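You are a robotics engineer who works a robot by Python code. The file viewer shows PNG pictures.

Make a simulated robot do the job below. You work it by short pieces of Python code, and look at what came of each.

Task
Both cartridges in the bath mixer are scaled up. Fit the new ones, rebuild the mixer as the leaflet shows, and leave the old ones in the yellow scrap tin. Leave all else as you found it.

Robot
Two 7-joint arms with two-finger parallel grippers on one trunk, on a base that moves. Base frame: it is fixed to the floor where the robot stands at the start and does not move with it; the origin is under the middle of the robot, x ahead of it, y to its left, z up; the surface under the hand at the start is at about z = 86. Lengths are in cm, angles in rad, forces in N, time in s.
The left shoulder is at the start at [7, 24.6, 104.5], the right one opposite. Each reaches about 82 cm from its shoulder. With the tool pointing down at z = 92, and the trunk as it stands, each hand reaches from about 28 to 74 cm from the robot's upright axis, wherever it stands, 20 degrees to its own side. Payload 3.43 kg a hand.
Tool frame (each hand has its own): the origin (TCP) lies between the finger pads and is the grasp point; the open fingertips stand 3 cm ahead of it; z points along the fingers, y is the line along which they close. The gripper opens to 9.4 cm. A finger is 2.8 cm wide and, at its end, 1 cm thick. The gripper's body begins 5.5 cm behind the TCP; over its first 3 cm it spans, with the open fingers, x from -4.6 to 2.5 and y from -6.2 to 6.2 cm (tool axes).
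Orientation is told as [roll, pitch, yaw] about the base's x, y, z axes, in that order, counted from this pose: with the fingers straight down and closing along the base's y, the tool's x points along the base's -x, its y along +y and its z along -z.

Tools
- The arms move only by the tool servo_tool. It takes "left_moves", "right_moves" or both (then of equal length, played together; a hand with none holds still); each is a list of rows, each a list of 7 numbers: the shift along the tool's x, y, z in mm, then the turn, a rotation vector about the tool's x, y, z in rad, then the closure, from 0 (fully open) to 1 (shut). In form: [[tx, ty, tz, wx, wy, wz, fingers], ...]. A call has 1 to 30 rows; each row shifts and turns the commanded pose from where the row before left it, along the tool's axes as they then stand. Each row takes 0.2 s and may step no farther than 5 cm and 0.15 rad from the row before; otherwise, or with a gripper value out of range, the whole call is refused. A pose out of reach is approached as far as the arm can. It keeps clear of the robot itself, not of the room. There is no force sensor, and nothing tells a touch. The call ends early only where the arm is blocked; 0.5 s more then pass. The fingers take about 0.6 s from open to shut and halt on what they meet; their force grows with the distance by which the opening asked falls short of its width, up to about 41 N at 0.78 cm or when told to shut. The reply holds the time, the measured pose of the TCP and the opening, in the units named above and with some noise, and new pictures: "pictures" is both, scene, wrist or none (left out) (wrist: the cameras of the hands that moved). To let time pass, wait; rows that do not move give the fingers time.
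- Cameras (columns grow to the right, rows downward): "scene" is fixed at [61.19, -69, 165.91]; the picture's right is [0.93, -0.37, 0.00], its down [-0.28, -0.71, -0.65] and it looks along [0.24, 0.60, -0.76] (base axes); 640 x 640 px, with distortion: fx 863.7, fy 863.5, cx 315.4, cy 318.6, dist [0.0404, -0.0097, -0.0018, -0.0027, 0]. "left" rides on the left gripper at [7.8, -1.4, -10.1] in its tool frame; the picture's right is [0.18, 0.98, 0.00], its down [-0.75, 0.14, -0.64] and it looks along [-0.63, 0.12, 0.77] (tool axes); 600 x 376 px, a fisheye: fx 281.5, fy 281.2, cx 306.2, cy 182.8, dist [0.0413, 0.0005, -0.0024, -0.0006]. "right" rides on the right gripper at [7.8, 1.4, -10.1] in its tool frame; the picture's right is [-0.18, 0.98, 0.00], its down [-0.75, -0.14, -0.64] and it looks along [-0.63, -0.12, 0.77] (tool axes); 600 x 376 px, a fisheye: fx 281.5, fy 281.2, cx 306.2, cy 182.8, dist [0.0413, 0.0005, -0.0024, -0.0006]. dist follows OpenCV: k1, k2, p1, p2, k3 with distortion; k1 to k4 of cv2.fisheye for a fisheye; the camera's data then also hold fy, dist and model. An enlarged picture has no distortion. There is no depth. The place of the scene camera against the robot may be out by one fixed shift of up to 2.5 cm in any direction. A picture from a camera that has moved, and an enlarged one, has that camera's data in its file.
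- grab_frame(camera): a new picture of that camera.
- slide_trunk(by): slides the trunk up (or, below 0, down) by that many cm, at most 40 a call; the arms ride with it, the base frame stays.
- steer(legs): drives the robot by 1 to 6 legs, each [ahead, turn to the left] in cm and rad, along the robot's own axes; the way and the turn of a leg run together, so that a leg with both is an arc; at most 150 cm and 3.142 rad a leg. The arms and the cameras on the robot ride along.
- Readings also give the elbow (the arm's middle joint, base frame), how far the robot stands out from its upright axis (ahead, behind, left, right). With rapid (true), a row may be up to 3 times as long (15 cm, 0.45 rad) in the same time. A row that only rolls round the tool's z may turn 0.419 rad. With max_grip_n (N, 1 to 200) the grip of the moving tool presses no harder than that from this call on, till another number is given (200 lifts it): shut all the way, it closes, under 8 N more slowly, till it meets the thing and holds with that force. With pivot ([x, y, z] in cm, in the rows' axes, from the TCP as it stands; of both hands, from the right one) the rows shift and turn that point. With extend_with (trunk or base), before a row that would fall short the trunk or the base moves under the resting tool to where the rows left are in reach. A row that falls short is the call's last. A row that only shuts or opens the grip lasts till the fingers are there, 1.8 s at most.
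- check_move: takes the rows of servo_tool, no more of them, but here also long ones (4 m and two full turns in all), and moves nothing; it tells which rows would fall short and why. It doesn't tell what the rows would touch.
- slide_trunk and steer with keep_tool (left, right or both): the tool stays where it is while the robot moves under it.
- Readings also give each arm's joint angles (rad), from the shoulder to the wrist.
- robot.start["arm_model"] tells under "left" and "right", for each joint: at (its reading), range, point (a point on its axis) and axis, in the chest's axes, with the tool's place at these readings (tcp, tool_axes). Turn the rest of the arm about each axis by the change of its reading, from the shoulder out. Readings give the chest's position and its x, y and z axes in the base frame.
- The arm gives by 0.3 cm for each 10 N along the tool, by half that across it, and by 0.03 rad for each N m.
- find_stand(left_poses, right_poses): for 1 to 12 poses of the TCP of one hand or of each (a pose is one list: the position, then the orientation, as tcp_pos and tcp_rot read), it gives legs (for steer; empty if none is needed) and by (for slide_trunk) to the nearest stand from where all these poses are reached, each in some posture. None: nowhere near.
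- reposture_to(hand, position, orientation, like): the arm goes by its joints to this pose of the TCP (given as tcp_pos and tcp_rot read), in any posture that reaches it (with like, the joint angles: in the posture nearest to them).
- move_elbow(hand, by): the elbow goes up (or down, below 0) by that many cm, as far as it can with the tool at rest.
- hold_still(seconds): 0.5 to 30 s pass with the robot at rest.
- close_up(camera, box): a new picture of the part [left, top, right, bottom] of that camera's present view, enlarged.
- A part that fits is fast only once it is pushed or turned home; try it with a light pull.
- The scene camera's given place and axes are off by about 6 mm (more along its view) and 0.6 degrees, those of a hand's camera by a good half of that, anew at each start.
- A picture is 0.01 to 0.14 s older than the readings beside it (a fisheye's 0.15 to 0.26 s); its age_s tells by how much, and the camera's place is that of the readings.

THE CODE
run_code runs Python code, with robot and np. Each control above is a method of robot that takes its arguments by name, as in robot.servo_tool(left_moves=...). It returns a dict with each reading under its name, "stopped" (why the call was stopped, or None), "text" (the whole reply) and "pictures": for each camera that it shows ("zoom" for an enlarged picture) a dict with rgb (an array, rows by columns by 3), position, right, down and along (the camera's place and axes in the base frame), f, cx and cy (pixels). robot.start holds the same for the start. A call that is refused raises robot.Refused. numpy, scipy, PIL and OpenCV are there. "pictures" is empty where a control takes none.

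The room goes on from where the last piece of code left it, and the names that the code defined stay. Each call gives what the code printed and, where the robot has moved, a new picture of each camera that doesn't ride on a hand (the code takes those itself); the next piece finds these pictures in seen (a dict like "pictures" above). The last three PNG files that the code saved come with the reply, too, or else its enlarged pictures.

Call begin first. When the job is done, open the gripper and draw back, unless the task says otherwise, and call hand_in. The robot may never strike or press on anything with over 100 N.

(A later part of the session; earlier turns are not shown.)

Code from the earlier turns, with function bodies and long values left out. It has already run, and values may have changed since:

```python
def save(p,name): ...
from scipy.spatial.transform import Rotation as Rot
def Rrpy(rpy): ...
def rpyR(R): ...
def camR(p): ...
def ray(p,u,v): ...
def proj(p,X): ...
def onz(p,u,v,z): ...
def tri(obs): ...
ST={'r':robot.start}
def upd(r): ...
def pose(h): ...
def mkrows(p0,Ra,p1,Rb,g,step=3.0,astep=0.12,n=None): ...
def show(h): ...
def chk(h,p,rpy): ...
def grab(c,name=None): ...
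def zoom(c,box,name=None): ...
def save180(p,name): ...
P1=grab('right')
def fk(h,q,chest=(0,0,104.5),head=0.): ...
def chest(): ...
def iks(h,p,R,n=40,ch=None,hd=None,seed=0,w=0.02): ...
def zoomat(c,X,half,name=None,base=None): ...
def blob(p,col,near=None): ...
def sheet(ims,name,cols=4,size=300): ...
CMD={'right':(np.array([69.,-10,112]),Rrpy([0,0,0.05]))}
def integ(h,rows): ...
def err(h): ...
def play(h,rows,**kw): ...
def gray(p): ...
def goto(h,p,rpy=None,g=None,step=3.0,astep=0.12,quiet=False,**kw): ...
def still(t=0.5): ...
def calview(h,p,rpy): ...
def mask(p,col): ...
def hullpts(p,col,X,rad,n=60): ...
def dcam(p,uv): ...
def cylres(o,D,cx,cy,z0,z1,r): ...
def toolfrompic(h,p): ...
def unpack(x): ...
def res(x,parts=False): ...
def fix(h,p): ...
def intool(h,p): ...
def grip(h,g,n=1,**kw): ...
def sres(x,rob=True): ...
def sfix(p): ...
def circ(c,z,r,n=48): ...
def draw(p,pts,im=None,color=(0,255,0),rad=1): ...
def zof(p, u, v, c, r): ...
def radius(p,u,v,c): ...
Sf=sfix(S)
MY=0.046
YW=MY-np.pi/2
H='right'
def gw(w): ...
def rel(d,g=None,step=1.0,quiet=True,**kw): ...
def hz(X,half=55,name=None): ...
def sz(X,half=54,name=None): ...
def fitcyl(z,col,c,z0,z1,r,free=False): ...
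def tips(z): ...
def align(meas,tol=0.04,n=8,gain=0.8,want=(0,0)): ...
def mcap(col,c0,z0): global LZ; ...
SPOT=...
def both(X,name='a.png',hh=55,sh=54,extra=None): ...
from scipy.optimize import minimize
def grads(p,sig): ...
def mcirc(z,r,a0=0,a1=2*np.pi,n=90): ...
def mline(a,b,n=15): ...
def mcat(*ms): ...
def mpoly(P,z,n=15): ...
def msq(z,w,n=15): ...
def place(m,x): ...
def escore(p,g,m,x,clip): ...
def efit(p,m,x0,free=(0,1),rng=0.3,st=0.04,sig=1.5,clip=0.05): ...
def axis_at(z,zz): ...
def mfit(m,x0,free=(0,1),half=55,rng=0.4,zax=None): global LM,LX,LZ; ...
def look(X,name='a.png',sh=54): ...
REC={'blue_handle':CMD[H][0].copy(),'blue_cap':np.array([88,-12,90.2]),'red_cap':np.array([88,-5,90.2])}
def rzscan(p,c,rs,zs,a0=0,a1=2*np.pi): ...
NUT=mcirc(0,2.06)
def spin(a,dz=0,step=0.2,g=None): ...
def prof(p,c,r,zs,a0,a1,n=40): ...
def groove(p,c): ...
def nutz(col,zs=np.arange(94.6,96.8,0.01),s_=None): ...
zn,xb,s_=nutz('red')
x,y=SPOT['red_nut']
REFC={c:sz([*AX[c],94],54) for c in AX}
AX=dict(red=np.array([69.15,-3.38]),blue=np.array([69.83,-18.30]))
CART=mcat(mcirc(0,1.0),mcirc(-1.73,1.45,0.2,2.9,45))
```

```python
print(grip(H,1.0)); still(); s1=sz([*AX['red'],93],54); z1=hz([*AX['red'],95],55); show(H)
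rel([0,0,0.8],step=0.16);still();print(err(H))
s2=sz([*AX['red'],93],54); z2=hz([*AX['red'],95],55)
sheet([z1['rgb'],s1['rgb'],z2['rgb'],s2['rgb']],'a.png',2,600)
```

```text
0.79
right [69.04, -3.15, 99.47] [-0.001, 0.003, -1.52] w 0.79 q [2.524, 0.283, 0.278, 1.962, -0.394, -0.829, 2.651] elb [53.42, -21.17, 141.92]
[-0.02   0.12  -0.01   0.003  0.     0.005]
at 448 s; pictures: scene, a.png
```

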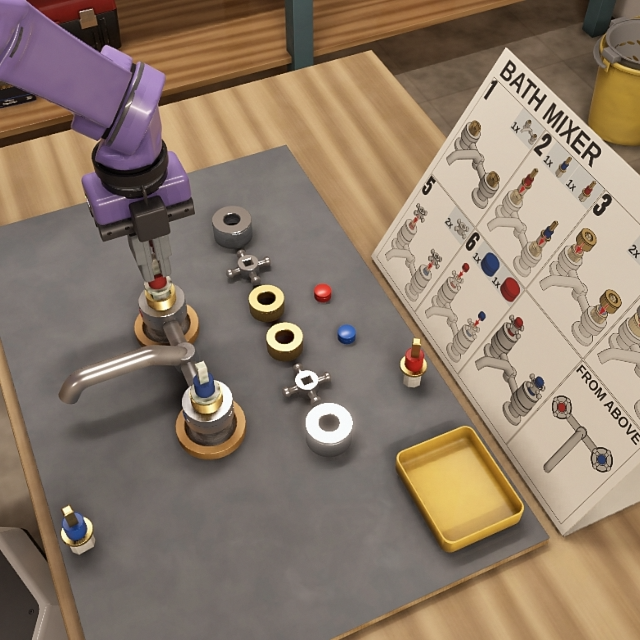

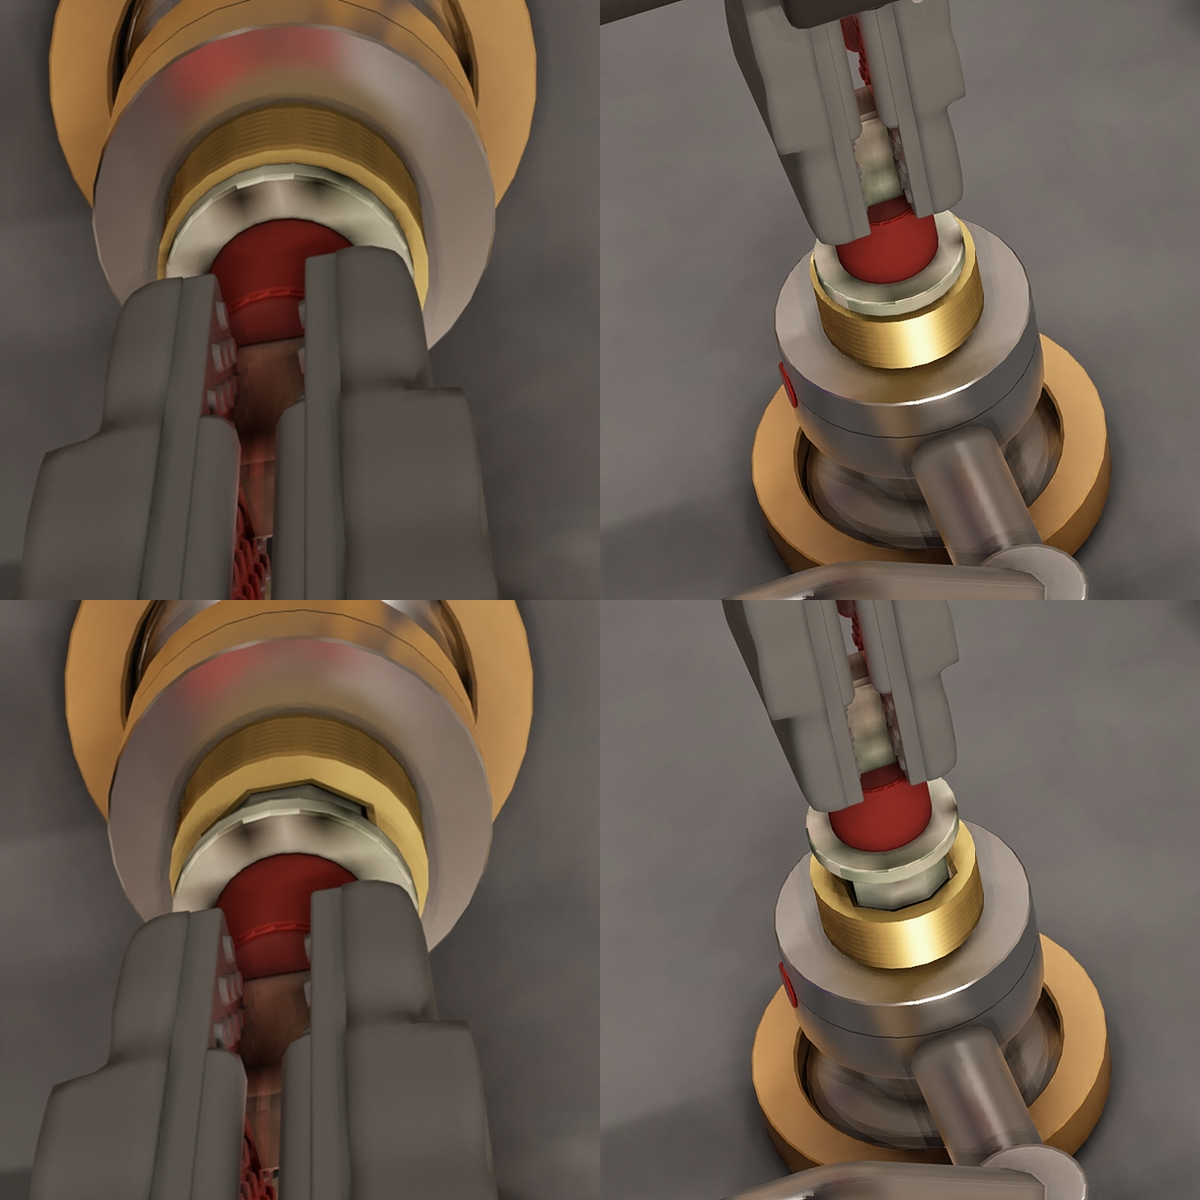

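```python
rel([0,0,2.4],step=0.24);still();s1=sz([*AX['red'],95],54); z1=hz([*AX['red'],95],55)
rel([0,0,5.5],step=1.0);still();z2=hz([*AX['red'],94],45);s2=sz([*AX['red'],94],40)
SPOT['old_red']=(79,-36);SPOT['old_blue']=(73,-36)
x,y=SPOT['old_red']
goto(H,[x,-20,108],quiet=True);goto(H,[x,y,108],quiet=True);goto(H,[x,y,97],quiet=True);goto(H,[x,y,94.75],step=0.4);still()
z3=hz([x,y,90],55)
sheet([z1['rgb'],s1['rgb'],z3['rgb'],z2['rgb'],s2['rgb'],sz([x,y,90])['rgb']],'a.png',3,560)
```

```text
right [79.12, -35.8, 94.86] [0.002, 0.001, -1.518] w 0.79 q [2.608, 1.007, -0.14, 1.557, -0.653, -1.086, 2.058] elb [51.75, -40.53, 132.49]
   err [ 0.12   0.2    0.11   0.001 -0.002  0.007]
at 461 s; pictures: scene, a.png
```

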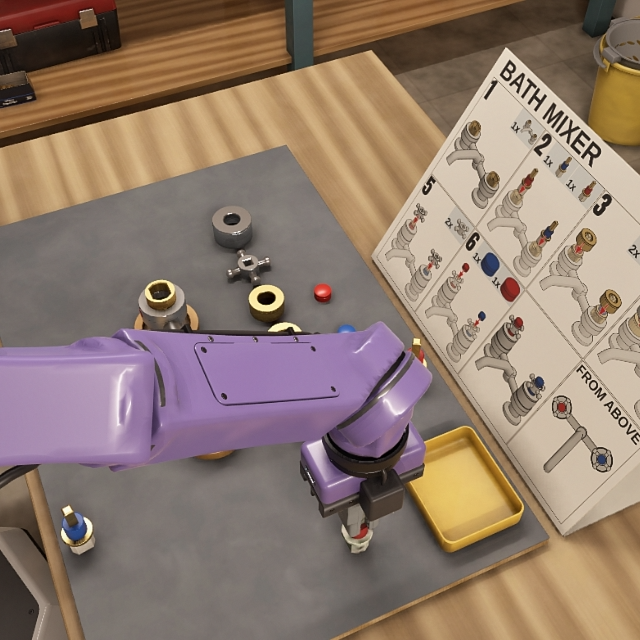

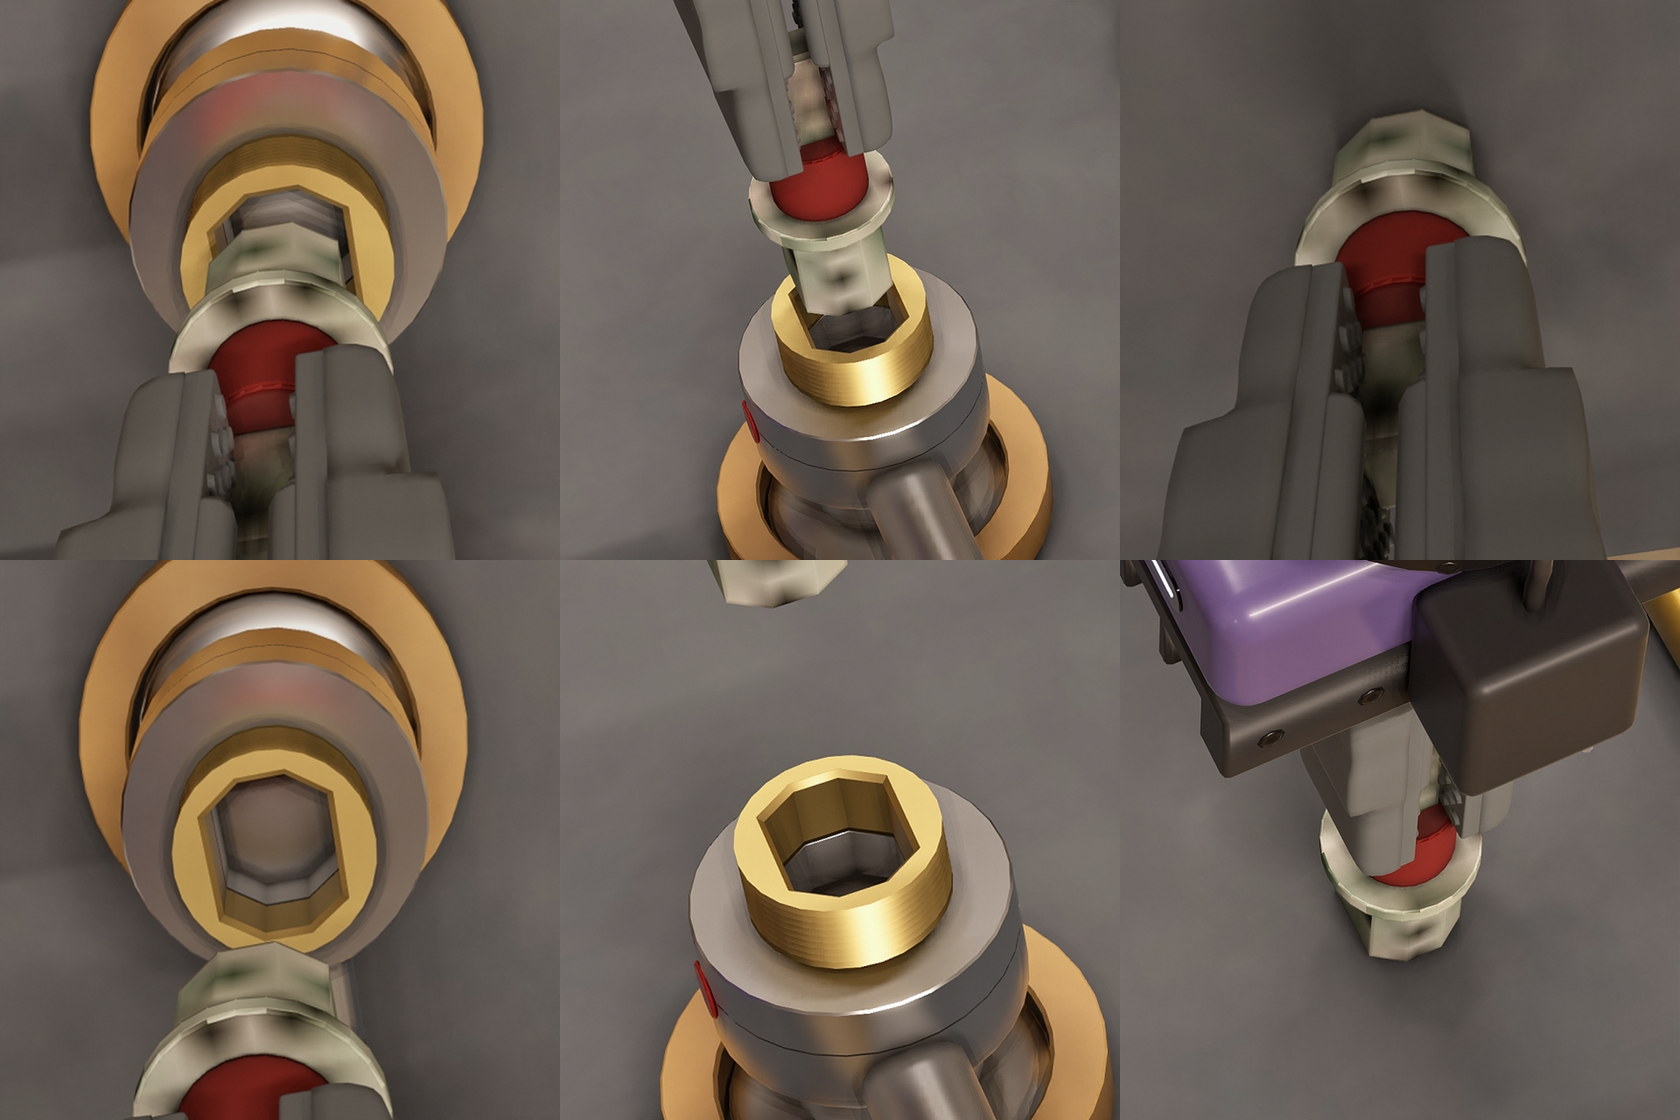

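```python
SOCKPIC=(z2,s2)
rel([0,0,-0.1]);grip(H,gw(1.4));grip(H,gw(4.0));still();print(mfit(CART,[x,y,91.65,MY])());REC['old_red']=CMD[H][0].copy();zz=LZ
CMD[H]=(CMD[H][0]+[0,0.06,0],Rot.from_euler('z',0.005).as_matrix()@CMD[H][1])
rel([0,0,4],step=1.5);goto(H,[x,y,105],[0,0,YW],quiet=True)
goto(H,[*AX['blue'],104],quiet=True);goto(H,[*AX['blue'],99.6],step=1.0,quiet=True);still()
align(mfit(CART,[*AX['blue'],96.33,MY],half=55),tol=0.06,gain=0.6)
print(grip(H,1.0)); still(); show(H)
rel([0,0,0.8],step=0.16);still();print(err(H))
s2=sz([*AX['blue'],93],54); z2=hz([*AX['blue'],95],55)
sheet([zz['rgb'],z2['rgb'],s2['rgb']],'a.png',3,560)
```

```text
fit [ 78.954 -35.885  91.65    0.046] 1.36 tcp [ 78.975 -35.83   94.64 ][-0.025 -0.058]
  fit [ 69.916 -18.36   96.33    0.046] 1.69 tcp [ 70.05  -18.237  99.62 ]  off [-0.145 -0.122]
  fit [ 69.827 -18.287  96.33    0.046] 1.65 tcp [ 69.863 -18.222  99.519]  off [-0.042 -0.064]
  fit [ 69.804 -18.2    96.33    0.046] 1.7 tcp [ 69.814 -18.24   99.59 ]  off [-0.017  0.037]
0.78
right [69.76, -18.32, 99.51] [0.002, -0.003, -1.527] w 0.78 q [2.758, 0.642, -0.052, 2.093, -0.649, -0.894, 2.506] elb [50.1, -32.89, 141.3]
[ 0.212  0.102  0.05  -0.003 -0.002 -0.002]
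at 476 s; pictures: scene, a.png
```

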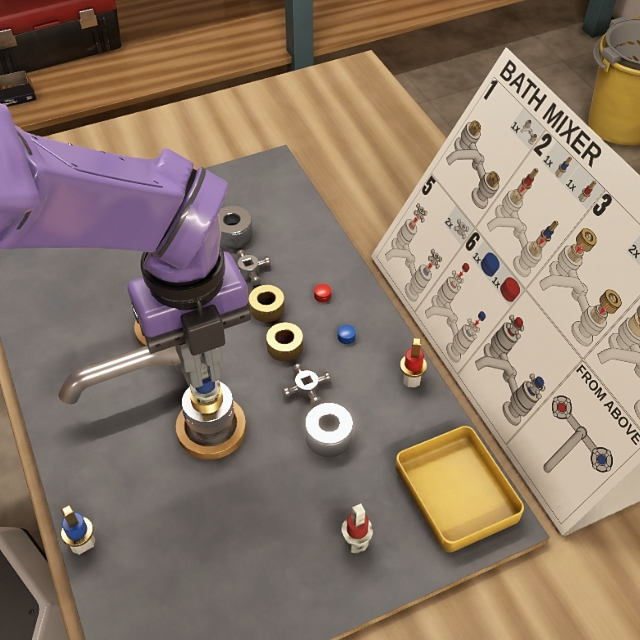

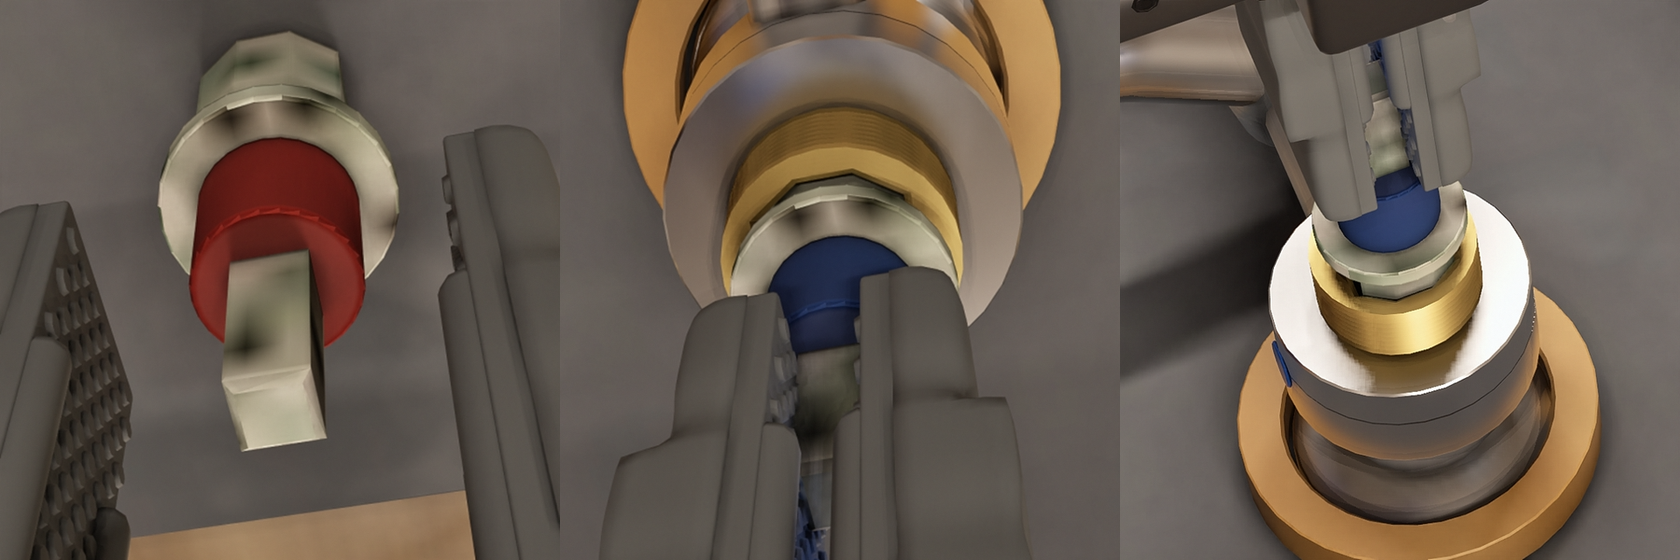

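```python
rel([0,0,2.4],step=0.24);rel([0,0,3],step=1.0);still()
x,y=SPOT['old_blue']
goto(H,[x,y,105],quiet=True);goto(H,[x,y,97],quiet=True);goto(H,[x,y,94.7],step=0.4);still()
grip(H,gw(1.4));grip(H,gw(4.0));still();print(mfit(CART,[x,y,91.65,MY])());REC['old_blue']=CMD[H][0].copy()
rel([0,0,4],step=1.5);goto(H,[x,y,104],quiet=True)
goto(H,[*AX['blue'],103],quiet=True);still()
zb=hz([*AX['blue'],94.3],45);sb=sz([*AX['blue'],94.3],36)
print('leaflet top corner',tri([(Sf,505,48),(fix('right',P1),440,152)]))
sheet([zb['rgb'],sb['rgb']],'a.png',2,640)
```

```text
right [73.06, -35.78, 94.97] [0.0, 0.0, -1.527] w 0.78 q [2.623, 0.581, -0.518, 1.824, -0.131, -0.691, 1.573] elb [52.49, -32.31, 140.06]
   err [ 0.06   0.22   0.27   0.     0.    -0.002]
  fit [ 73.128 -35.747  91.65    0.046] 1.63 tcp [ 73.149 -35.776  94.803][-0.027  0.031]
leaflet top corner (array([113.562,   0.872, 107.144]), [3.628, 3.628])
at 491 s; pictures: scene, a.png
```

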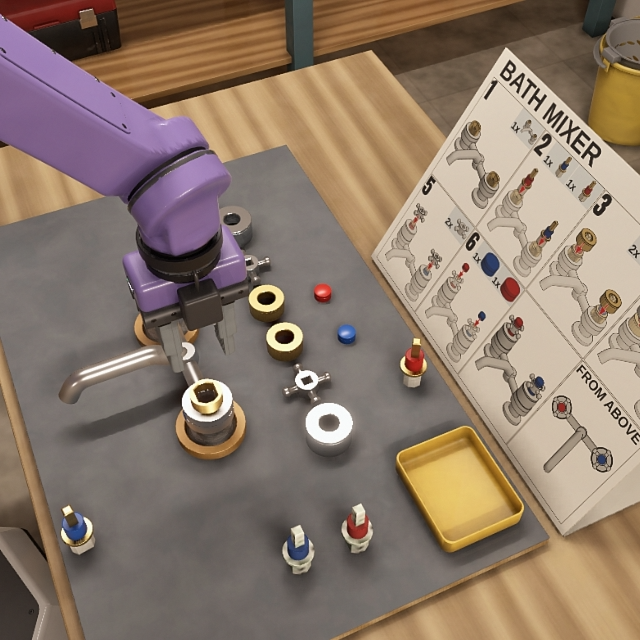

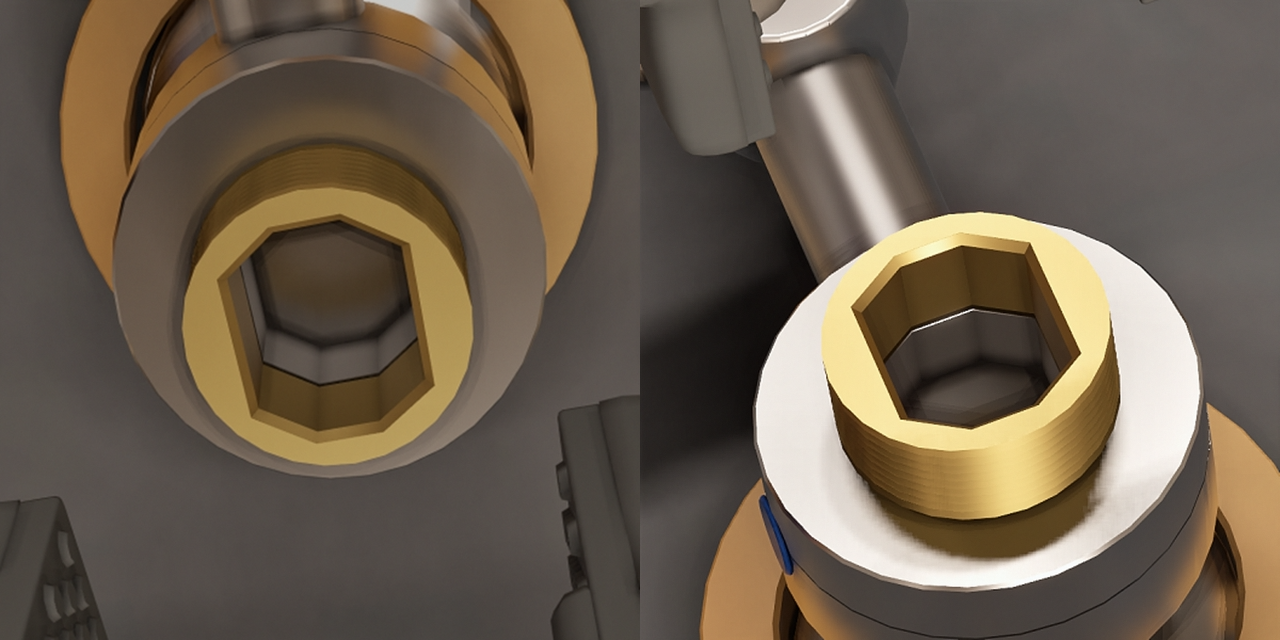

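```python
hv=[(218,281),(270,229),(340,214),(410,242),(434,385),(385,430),(316,442),(252,417)]
sv=[(1030-640,242),(958-640,233),(889-640,257),(851-640,307),(901-640,419),(973-640,427),(1043-640,404),(1080-640,354)]
PV=np.array([tri([(zb,*a),(sb,*b)])[0] for a,b in zip(hv,sv)]);print(PV.mean(0),PV-PV.mean(0))
ZN=PV[:,2].mean()
PH=np.array([onz(zb,*a,ZN) for a in hv]);PH-=PH.mean(0);print((PH@Rot.from_euler('z',MY).as_matrix())[:,:2])
print(rzscan(sb,np.array([onz(sb,*b,ZN) for b in sv]).mean(0)[:2],np.arange(1.5,1.7,0.01),[ZN]))
a=onz(Sf,374,260,86);b=onz(Sf,563,535,86);e=(b-a)/np.linalg.norm(b-a);o,d=ray(Sf,505,48);print(a,b,o+d*((a-o)@e)/(d@e))
NRP=np.array([92.6,-20.33]);NRY=-2.047
goto(H,[80,-19,103],quiet=True);goto(H,[90,-20.3,100],[0,0,NRY],quiet=True);goto(H,[*NRP,99],quiet=False);still()
z=hz([*NRP,91],50,'a.png')
```

```text
[ 69.97  -18.466  94.44 ] [[-0.069  0.794  0.426]
 [-0.087  1.31   0.04 ]
 [-0.087  1.378 -0.276]
 [-0.002  0.942 -0.404]
 [ 0.078 -0.825 -0.256]
 [ 0.097 -1.319 -0.095]
 [ 0.067 -1.365  0.138]
 [ 0.004 -0.915  0.427]]
[[-1.141  0.87 ]
 [-0.418  1.36 ]
 [ 0.399  1.382]
 [ 1.128  0.915]
 [ 1.133 -0.888]
 [ 0.448 -1.37 ]
 [-0.421 -1.373]
 [-1.128 -0.895]]
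[[ 2.614  1.63  94.44 ]
 [ 2.478  1.64  94.44 ]
 [ 2.456  1.62  94.44 ]]
[96.713 -1.082 86.   ] [ 98.733 -42.352  86.   ] [110.889  -0.388 112.75 ]
right [92.88, -20.17, 99.15] [0.003, -0.003, -2.049] w 3.99 q [1.984, 0.284, -0.201, 0.833, 0.454, -1.337, 2.407] elb [61.15, -19.84, 129.66]
   err [ 0.28   0.16   0.15  -0.004 -0.001 -0.002]
at 496 s; pictures: scene, a.png
```

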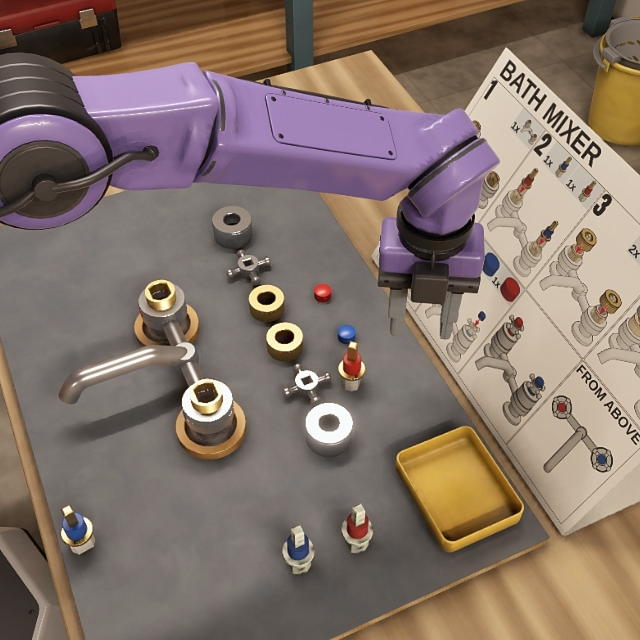

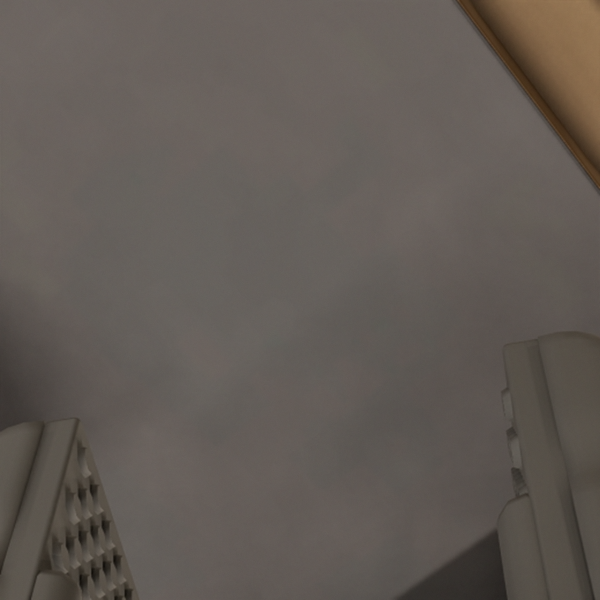

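```python
S2=sfix(grab('scene'))
t=onz(S2,354,345,94.0);print(t)
s_=sz([t[0],t[1],90.5],45)
goto(H,[90,-19.5,102],quiet=True);goto(H,[t[0],t[1],101],quiet=True);still()
z=hz([t[0],t[1],91],50)
sheet([z['rgb'],s_['rgb']],'a.png',2,640);z_nr,s_nr=z,s_
```

```text
[ 86.196 -18.241  94.   ]
at 499 s; pictures: scene, a.png
```

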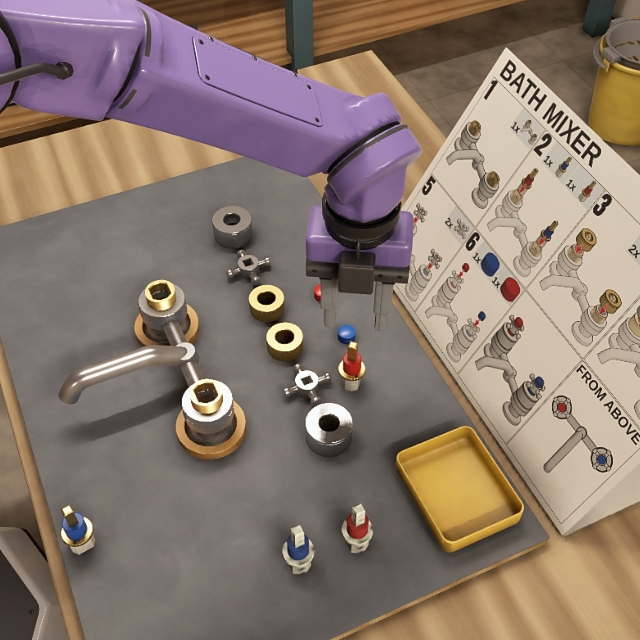

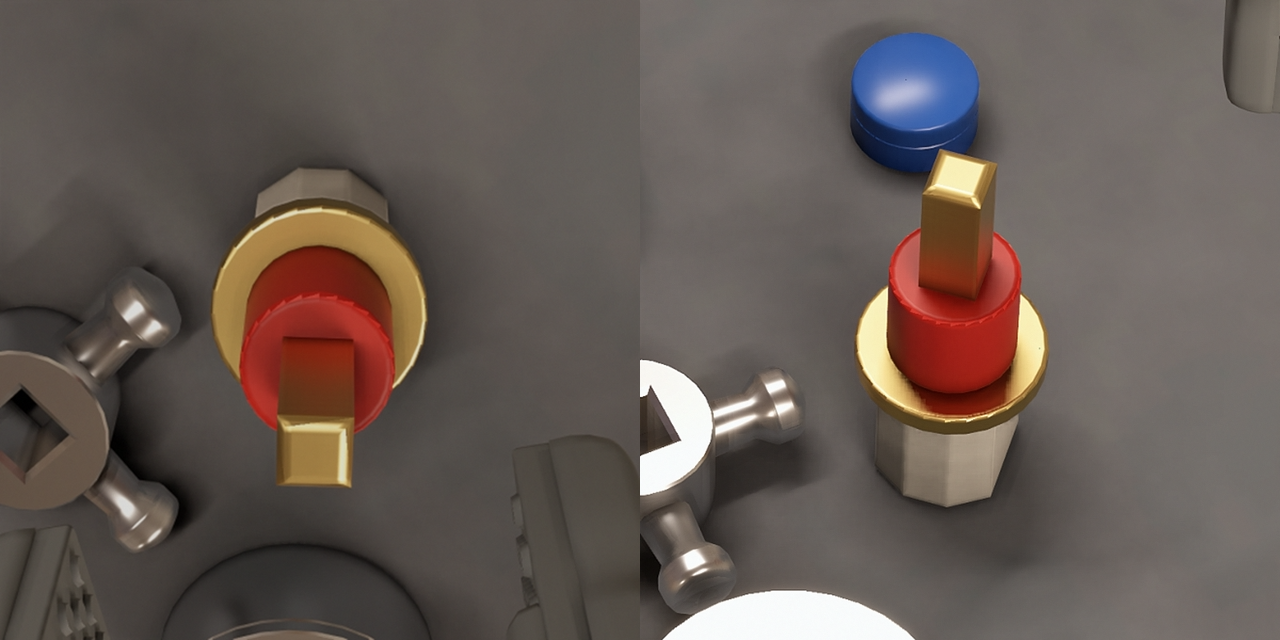

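```python
sv2=[sv[i] for i in (3,2,1,0,7,6,5,4)]
PV=np.array([tri([(zb,*a),(sb,*b)])[0] for a,b in zip(hv,sv2)]);print(PV.mean(0),(PV-PV.mean(0))@Rot.from_euler('z',MY).as_matrix())
ZN=PV[:,2].mean()
print(rzscan(sb,np.array([onz(sb,*b,ZN) for b in sv]).mean(0)[:2],np.arange(1.5,1.7,0.01),[ZN]))
hc=[(277,419),(354,421),(353,487),(277,486)];sc_=[(300,149),(357,163),(340,208),(281,194)]
Q=np.array([tri([(z_nr,*a),(s_nr,*b)])[0] for a,b in zip(hc,sc_)]);print(Q.mean(0),Q-Q.mean(0))
def sqyaw(Q):
    Q=Q[:,:2]-Q[:,:2].mean(0);return (np.angle(np.sum((Q[:,0]+1j*Q[:,1])**4))-np.pi)/4
for p,cs in ((z_nr,hc),(s_nr,sc_)): print(sqyaw(np.array([onz(p,*a,93.95) for a in cs]))%(np.pi/2)-np.pi/2)
print('foot',[onz(z_nr,*a,87.15)[:2]-Q.mean(0)[:2] for a in [(258,196),(300,167),(348,170),(388,200)]],[onz(s_nr,*a,87.15)[:2]-Q.mean(0)[:2] for a in [(235,465),(262,495),(307,506),(350,497),(378,425)]])
```

```text
[ 69.966 -18.468  94.374] [[-1.113  0.853 -0.03 ]
 [-0.436  1.343 -0.06 ]
 [ 0.392  1.354 -0.078]
 [ 1.113  0.89  -0.064]
 [ 1.099 -0.871  0.039]
 [ 0.447 -1.349  0.057]
 [-0.4   -1.339  0.087]
 [-1.103 -0.88   0.049]]
[[ 2.599  1.63  94.374]
 [ 2.502  1.64  94.374]
 [ 2.406  1.62  94.374]]
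[ 86.038 -18.567  94.423] [[-0.066  0.638 -0.018]
 [ 0.64   0.058 -0.001]
 [ 0.078 -0.639  0.017]
 [-0.651 -0.057  0.003]]
-0.6751593137677699
-0.6957071648528887
foot [array([-0.158,  1.111]), array([0.644, 1.051]), array([1.21 , 0.554]), array([ 1.433, -0.204])] [array([-1.13 ,  0.399]), array([-0.96 , -0.284]), array([-0.389, -0.737]), array([ 0.303, -0.83 ]), array([1.264, 0.268])]
at 499 s; pictures: none, as the robot has not moved
```

```python
z=hz([86.1,-18.4,91],50);s_=sz([86.1,-18.4,90.5],45);show(H);print(z['tp'])
ims=[]
CFULL=mcat(mcirc(0,1.0),mcirc(-1.73,1.45),msq(2.25,0.9))
for p in (z,s_):
    x1,q=efit(p,CFULL,[86.15,-18.3,91.65,-0.685],free=(0,1,3),rng=0.6,st=0.06);print(x1,q);ims.append(draw(p,place(CFULL,x1)[0],rad=0.8))
x1,q=efit(z,CFULL,[86.15,-18.3,91.65,-0.685],free=(0,1,2,3),rng=0.6,st=0.06);print(x1,q)
sheet(ims,'a.png',2,700)
```

```text
right [86.29, -18.1, 101.22] [0.0, 0.0, -2.049] w 3.99 q [2.276, 0.185, -0.251, 1.318, 0.393, -1.11, 2.347] elb [57.34, -18.54, 137.45]
[ 86.351 -18.067 101.225]
[ 86.054 -18.336  91.65   -0.699] 1.81
[ 86.079 -18.212  91.65   -0.703] 1.79
[ 86.094 -18.274  91.837  -0.696] 1.86
at 499 s; pictures: a.png
```

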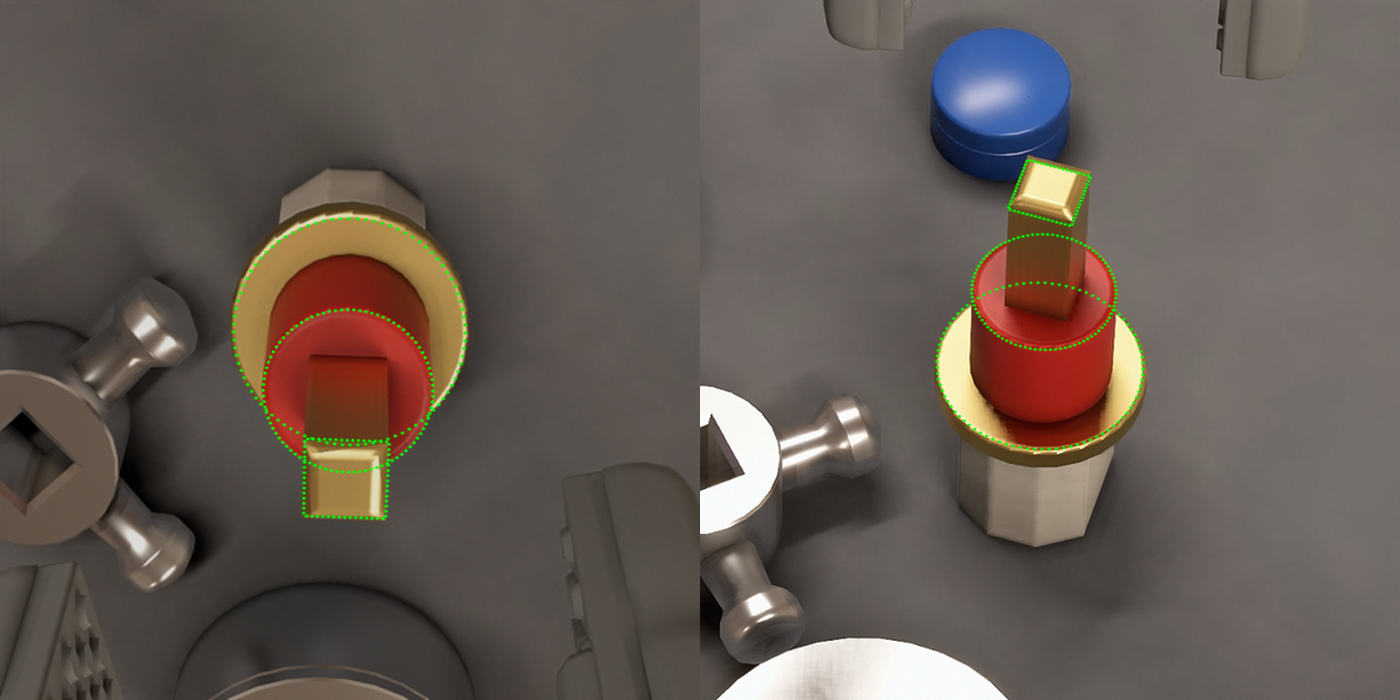

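```python
hv6=[(a*600/640,b*600/640) for a,b in hv]
PV=np.array([tri([(zb,*a),(sb,*b)])[0] for a,b in zip(hv6,sv2)]);print(PV.mean(0),(PV-PV.mean(0))@Rot.from_euler('z',MY).as_matrix())
NRY=-0.70-np.pi/2
goto(H,[86.0,-18.35,99],[0,0,NRY],quiet=True,g=gw(3.4));goto(H,[86.0,-18.35,94.8],step=1.0,quiet=True);still()
align(mfit(CFULL,[86.07,-18.28,91.7,-0.70],free=(0,1,2,3),half=55),tol=0.05,gain=0.6)
print(rpyR(LZ['tR']),'yaw diff',LX[3]-np.pi/2-rpyR(LZ['tR'])[2],'tips above collar',LZ['tp'][2]-3-LX[2])
look([86.07,-18.28,91])
```

```text
[ 69.868 -18.294  94.148] [[-1.079  0.823  0.017]
 [-0.422  1.29   0.022]
 [ 0.382  1.298  0.009]
 [ 1.081  0.85  -0.005]
 [ 1.067 -0.84  -0.012]
 [ 0.434 -1.297 -0.024]
 [-0.39  -1.283  0.004]
 [-1.073 -0.84  -0.011]]
  fit [ 86.138 -18.197  91.729  -0.726] 1.62 tcp [ 86.155 -18.244  94.972]  off [-0.018  0.044]
[-0.     0.001 -2.273] yaw diff -0.024407377963173715 tips above collar 0.24252605219841428
at 502 s; pictures: scene, a.png
```

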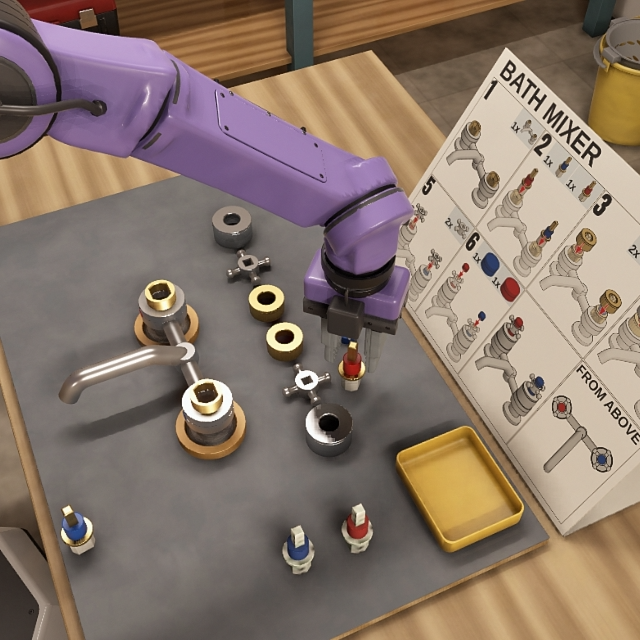

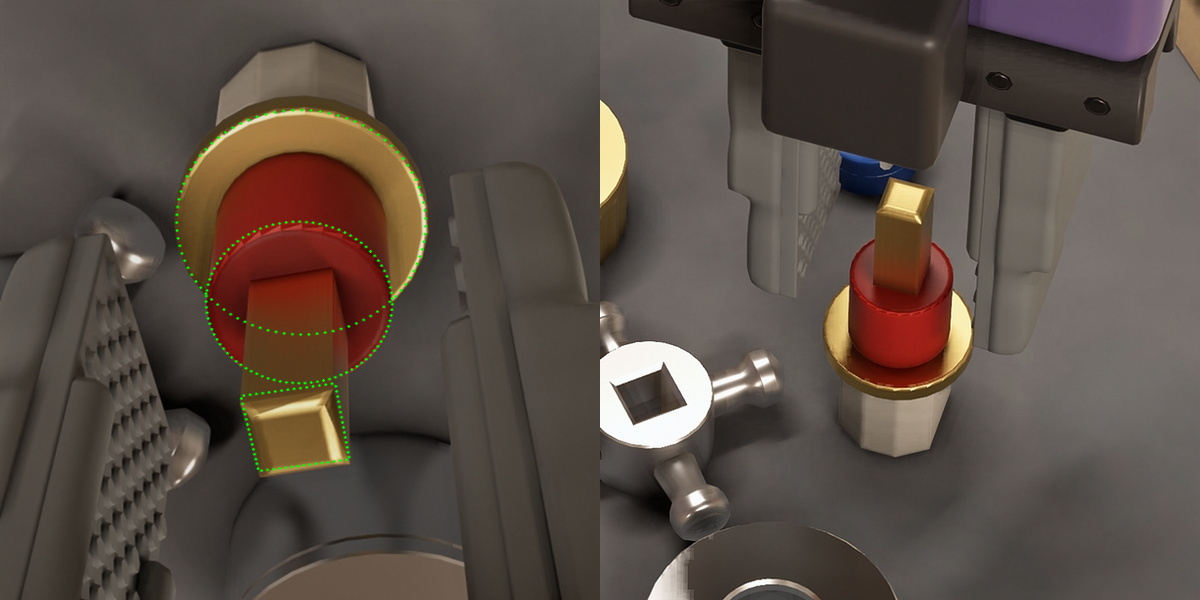

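```python
grip(H,gw(1.5));print(grip(H,1.0));still();z0_=hz([86.07,-18.28,90],50)
rel([0,0,2],step=0.5);goto(H,[86,-18.3,106],quiet=True)
goto(H,[*AX['red'],106],[0,0,YW],quiet=True);goto(H,[*AX['red'],103],step=1);still()
z=hz([*AX['red'],95],45);s_=sz([*AX['red'],95.5],45)
SOCKP=[(1.075,0.84),(0.41,1.293),(-0.41,1.293),(-1.075,0.84),(-1.075,-0.84),(-0.41,-1.293),(0.41,-1.293),(1.075,-0.84)]
SOCK=mcat(mpoly(SOCKP,0,10),mcirc(0,1.63))
ims=[z0_['rgb']]
for p in (z,s_):
    x1,q=efit(p,SOCK,[*AX['red'],94.18,MY],free=(0,1,3));print(x1,q);ims.append(draw(p,place(SOCK,x1)[0],rad=0.8))
sheet(ims,'a.png',3,600);print(z['tp'],rpyR(z['tR']))
```

```text
0.79
right [69.32, -3.19, 103.08] [0.002, -0.002, -1.534] w 0.75 q [2.672, -0.072, 0.075, 1.957, 0.258, -0.826, 2.169] elb [47.25, -13.07, 145.19]
   err [ 0.17   0.19   0.08  -0.002 -0.002 -0.009]
[69.225 -3.343 94.18   0.049] 1.61
[69.166 -3.413 94.18   0.057] 2.08
[ 69.438  -3.268 102.984] [ 0.002  0.002 -1.532]
at 510 s; pictures: scene, a.png
```

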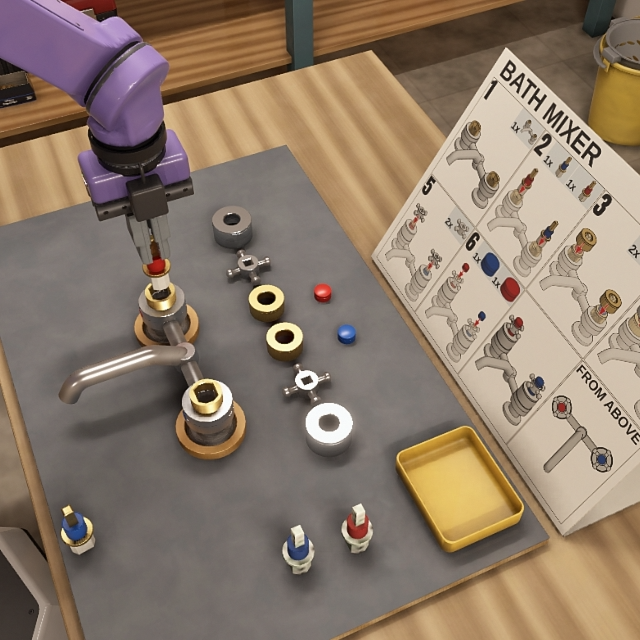

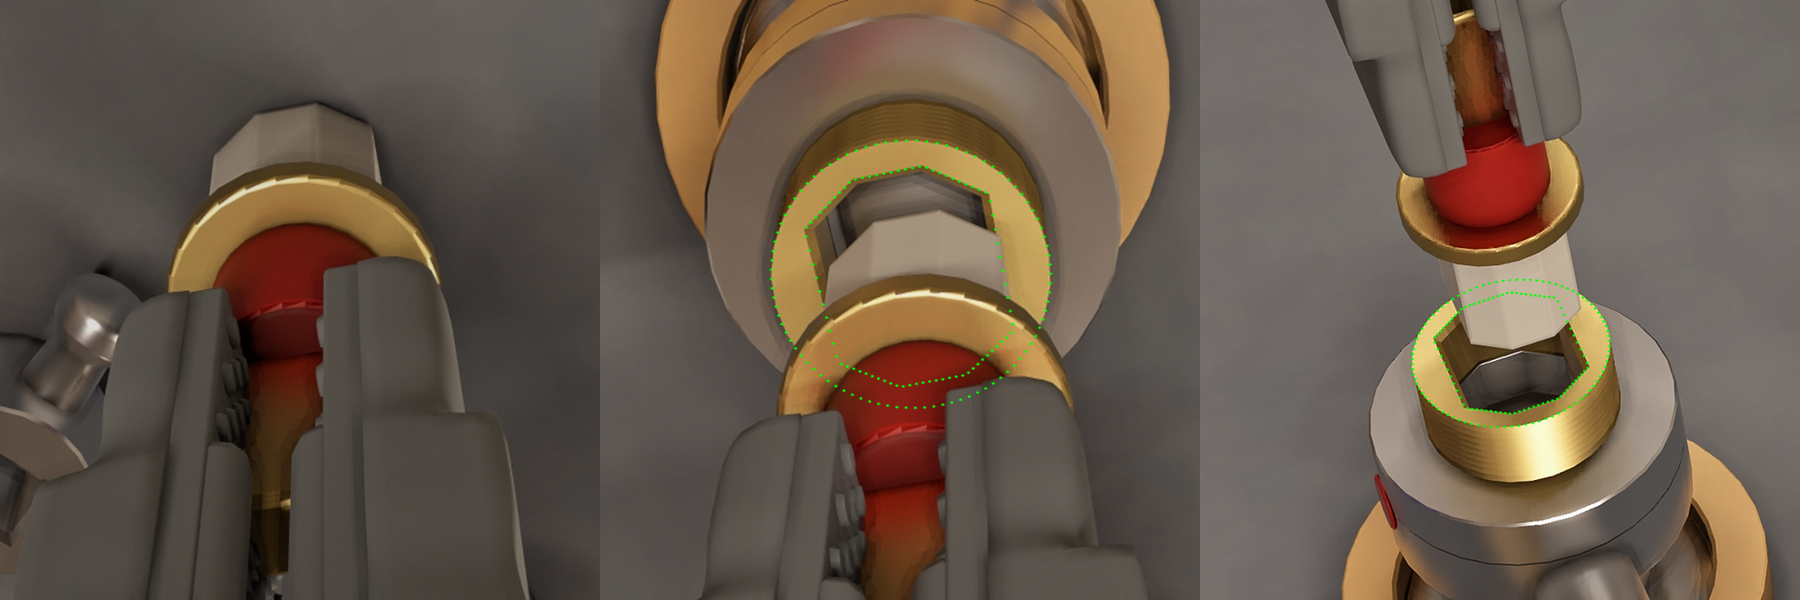

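```python
def jfit(items,x0,free=(0,1,2),rng=(0.3,0.3,0.3),st=0.06,sig=1.5,clip=0.05):
    # items: (picture, model, origin); x is an offset common to all
    G1=[grads(p,sig) for p,_,_ in items];G2=[grads(p,sig*1.8) for p,_,_ in items];x0=np.array(x0,float);free=list(free)
    sc=lambda x,G: np.mean([escore(p,g,m,np.array(o)+x,clip) for (p,m,o),g in zip(items,G)])
    ar=lambda r: np.arange(-r,r+1e-6,st) if r>0 else [0]
    c=[(sc(x0+[dx,dy,dz,0],G2),x0+[dx,dy,dz,0]) for dx in ar(rng[0]) for dy in ar(rng[1]) for dz in ar(rng[2])]
    c.sort(key=lambda a:-a[0]);best=None
    for _,x1 in c[:3]:
        def f(v): x=x1.copy();x[free]=v;return -sc(x,G1)
        v=x1[free];s=minimize(f,v,method='Nelder-Mead',options=dict(initial_simplex=np.vstack([v,v+np.eye(len(v))*0.025]),xatol=1e-3,fatol=1e-4))
        if best is None or s.fun<best[0]: x=x1.copy();x[free]=s.x;best=(s.fun,x)
    return best[1],round(-best[0],2)
FOOTP=[(0.92,0.74),(0.36,1.13),(-0.36,1.13),(-0.92,0.74)]
def mopen(P,z,n=12): return mcat(*[mline([*P[i],z],[*P[i+1],z],n) for i in range(len(P)-1)])
FH=mopen(FOOTP,0);FS=mopen([(-a,-b) for a,b in FOOTP],0)
SH=mcat(mopen(SOCKP[:4],0),mcirc(0,1.63,-0.3,3.4,70));SS=mcat(mopen(SOCKP[4:],0),mcirc(0,1.63,2.7,6.4,70))
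def mfoot(col,L):
    def f():
        global LIM
        z=hz([*AX[col],95],45);s_=sz([*AX[col],95.5],45)
        oh,q1=efit(z,SH,[*AX[col],94.18,0.05]);os_,q2=efit(s_,SS,[*AX[col],94.18,0.05],rng=0.2)
        g=np.r_[axis_at(z,94.5)-oh[:2],z['tp'][2]-L-94.18,0]
        x,q=jfit([(z,FH,oh),(s_,FS,os_)],g,free=(0,1,2,3),rng=(0.18,0.18,0.24))
        LIM=[draw(z,np.r_[place(SH,oh)[0],place(FH,oh+x)[0]],rad=.8),draw(s_,np.r_[place(SS,os_)[0],place(FS,os_+x)[0]],rad=.8)]
        print('  foot-socket',x,q,'by tool',g[:3],q1,q2,end='');return -x[:2]
    return f
spin(0.012)
print(mfoot('red',7.8)());sheet(LIM,'a.png',2,600)
```

```text
foot-socket [0.235 0.127 1.258 0.002] 2.85 by tool [0.243 0.115 1.065] 2.72 2.76[-0.235 -0.127]
at 510 s; pictures: scene, a.png
```

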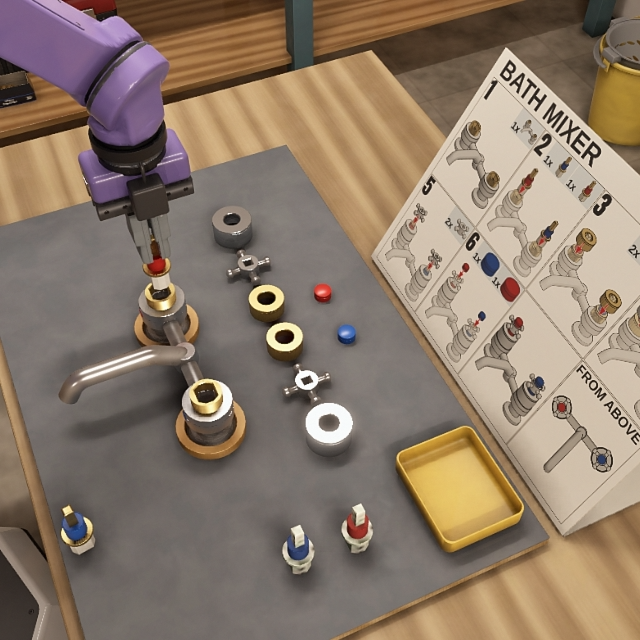

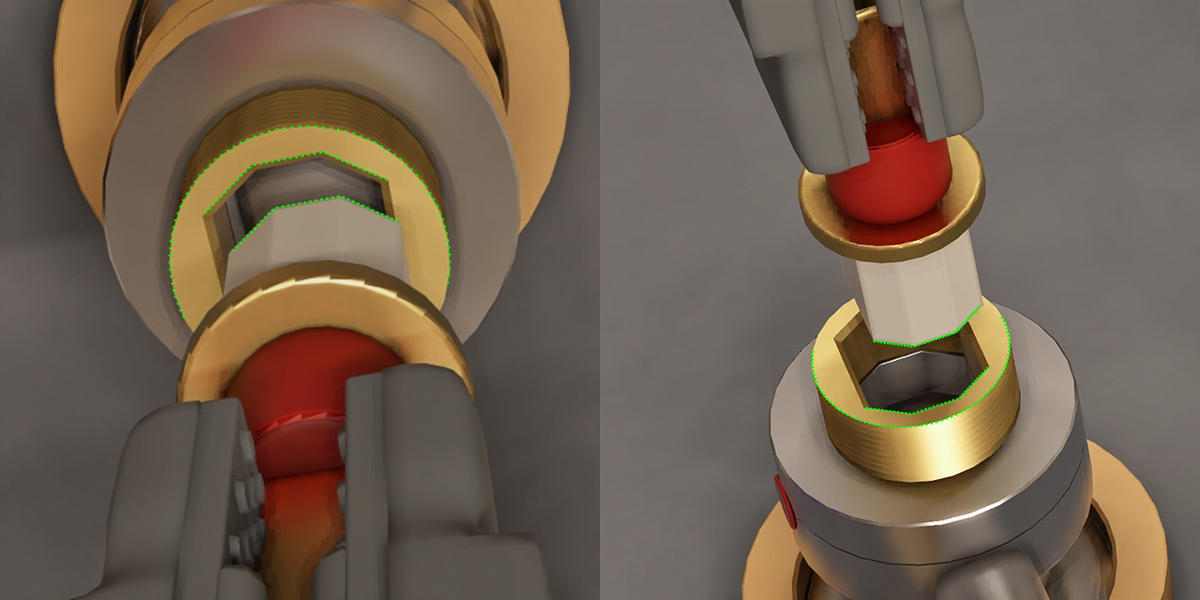

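```python
rel([-0.22,-0.12,-0.9],step=0.3);still()
align(mfoot('red',7.7),tol=0.045,gain=0.6)
sheet(LIM,'a.png',2,600);print(CMD[H][0],err(H))
```

```text
foot-socket [-0.065  0.148  0.34   0.006] 3.13 by tool [-0.06   0.131  0.242] 2.65 2.72  off [ 0.065 -0.148]
  foot-socket [-0.049  0.15   0.352  0.003] 3.14 by tool [-0.042  0.132  0.251] 2.65 2.72  off [ 0.049 -0.15 ]
  foot-socket [0.058 0.21  0.119 0.001] 2.92 by tool [0.033 0.013 0.242] 2.65 2.73  off [-0.058 -0.21 ]
  foot-socket [-0.062 -0.224  0.346  0.004] 2.87 by tool [-0.044 -0.202  0.32 ] 2.72 2.65  off [0.062 0.224]
  foot-socket [ 0.006 -0.106  0.295  0.006] 2.87 by tool [ 0.021 -0.088  0.242] 2.66 2.71  off [-0.006  0.106]
  foot-socket [ 0.01  -0.108  0.305  0.005] 2.86 by tool [ 0.024 -0.09   0.252] 2.65 2.71  off [-0.01   0.108]
  foot-socket [0.064 0.004 0.357 0.005] 2.93 by tool [ 0.077 -0.016  0.229] 2.66 2.74  off [-0.064 -0.004]
  foot-socket [-0.025  0.047  0.328  0.005] 2.96 by tool [-0.01   0.06   0.294] 2.69 2.72  off [ 0.025 -0.047]
[ 68.968  -3.573 102.1  ] [ 0.092  0.213  0.2    0.    -0.001 -0.002]
at 520 s; pictures: scene, a.png
```

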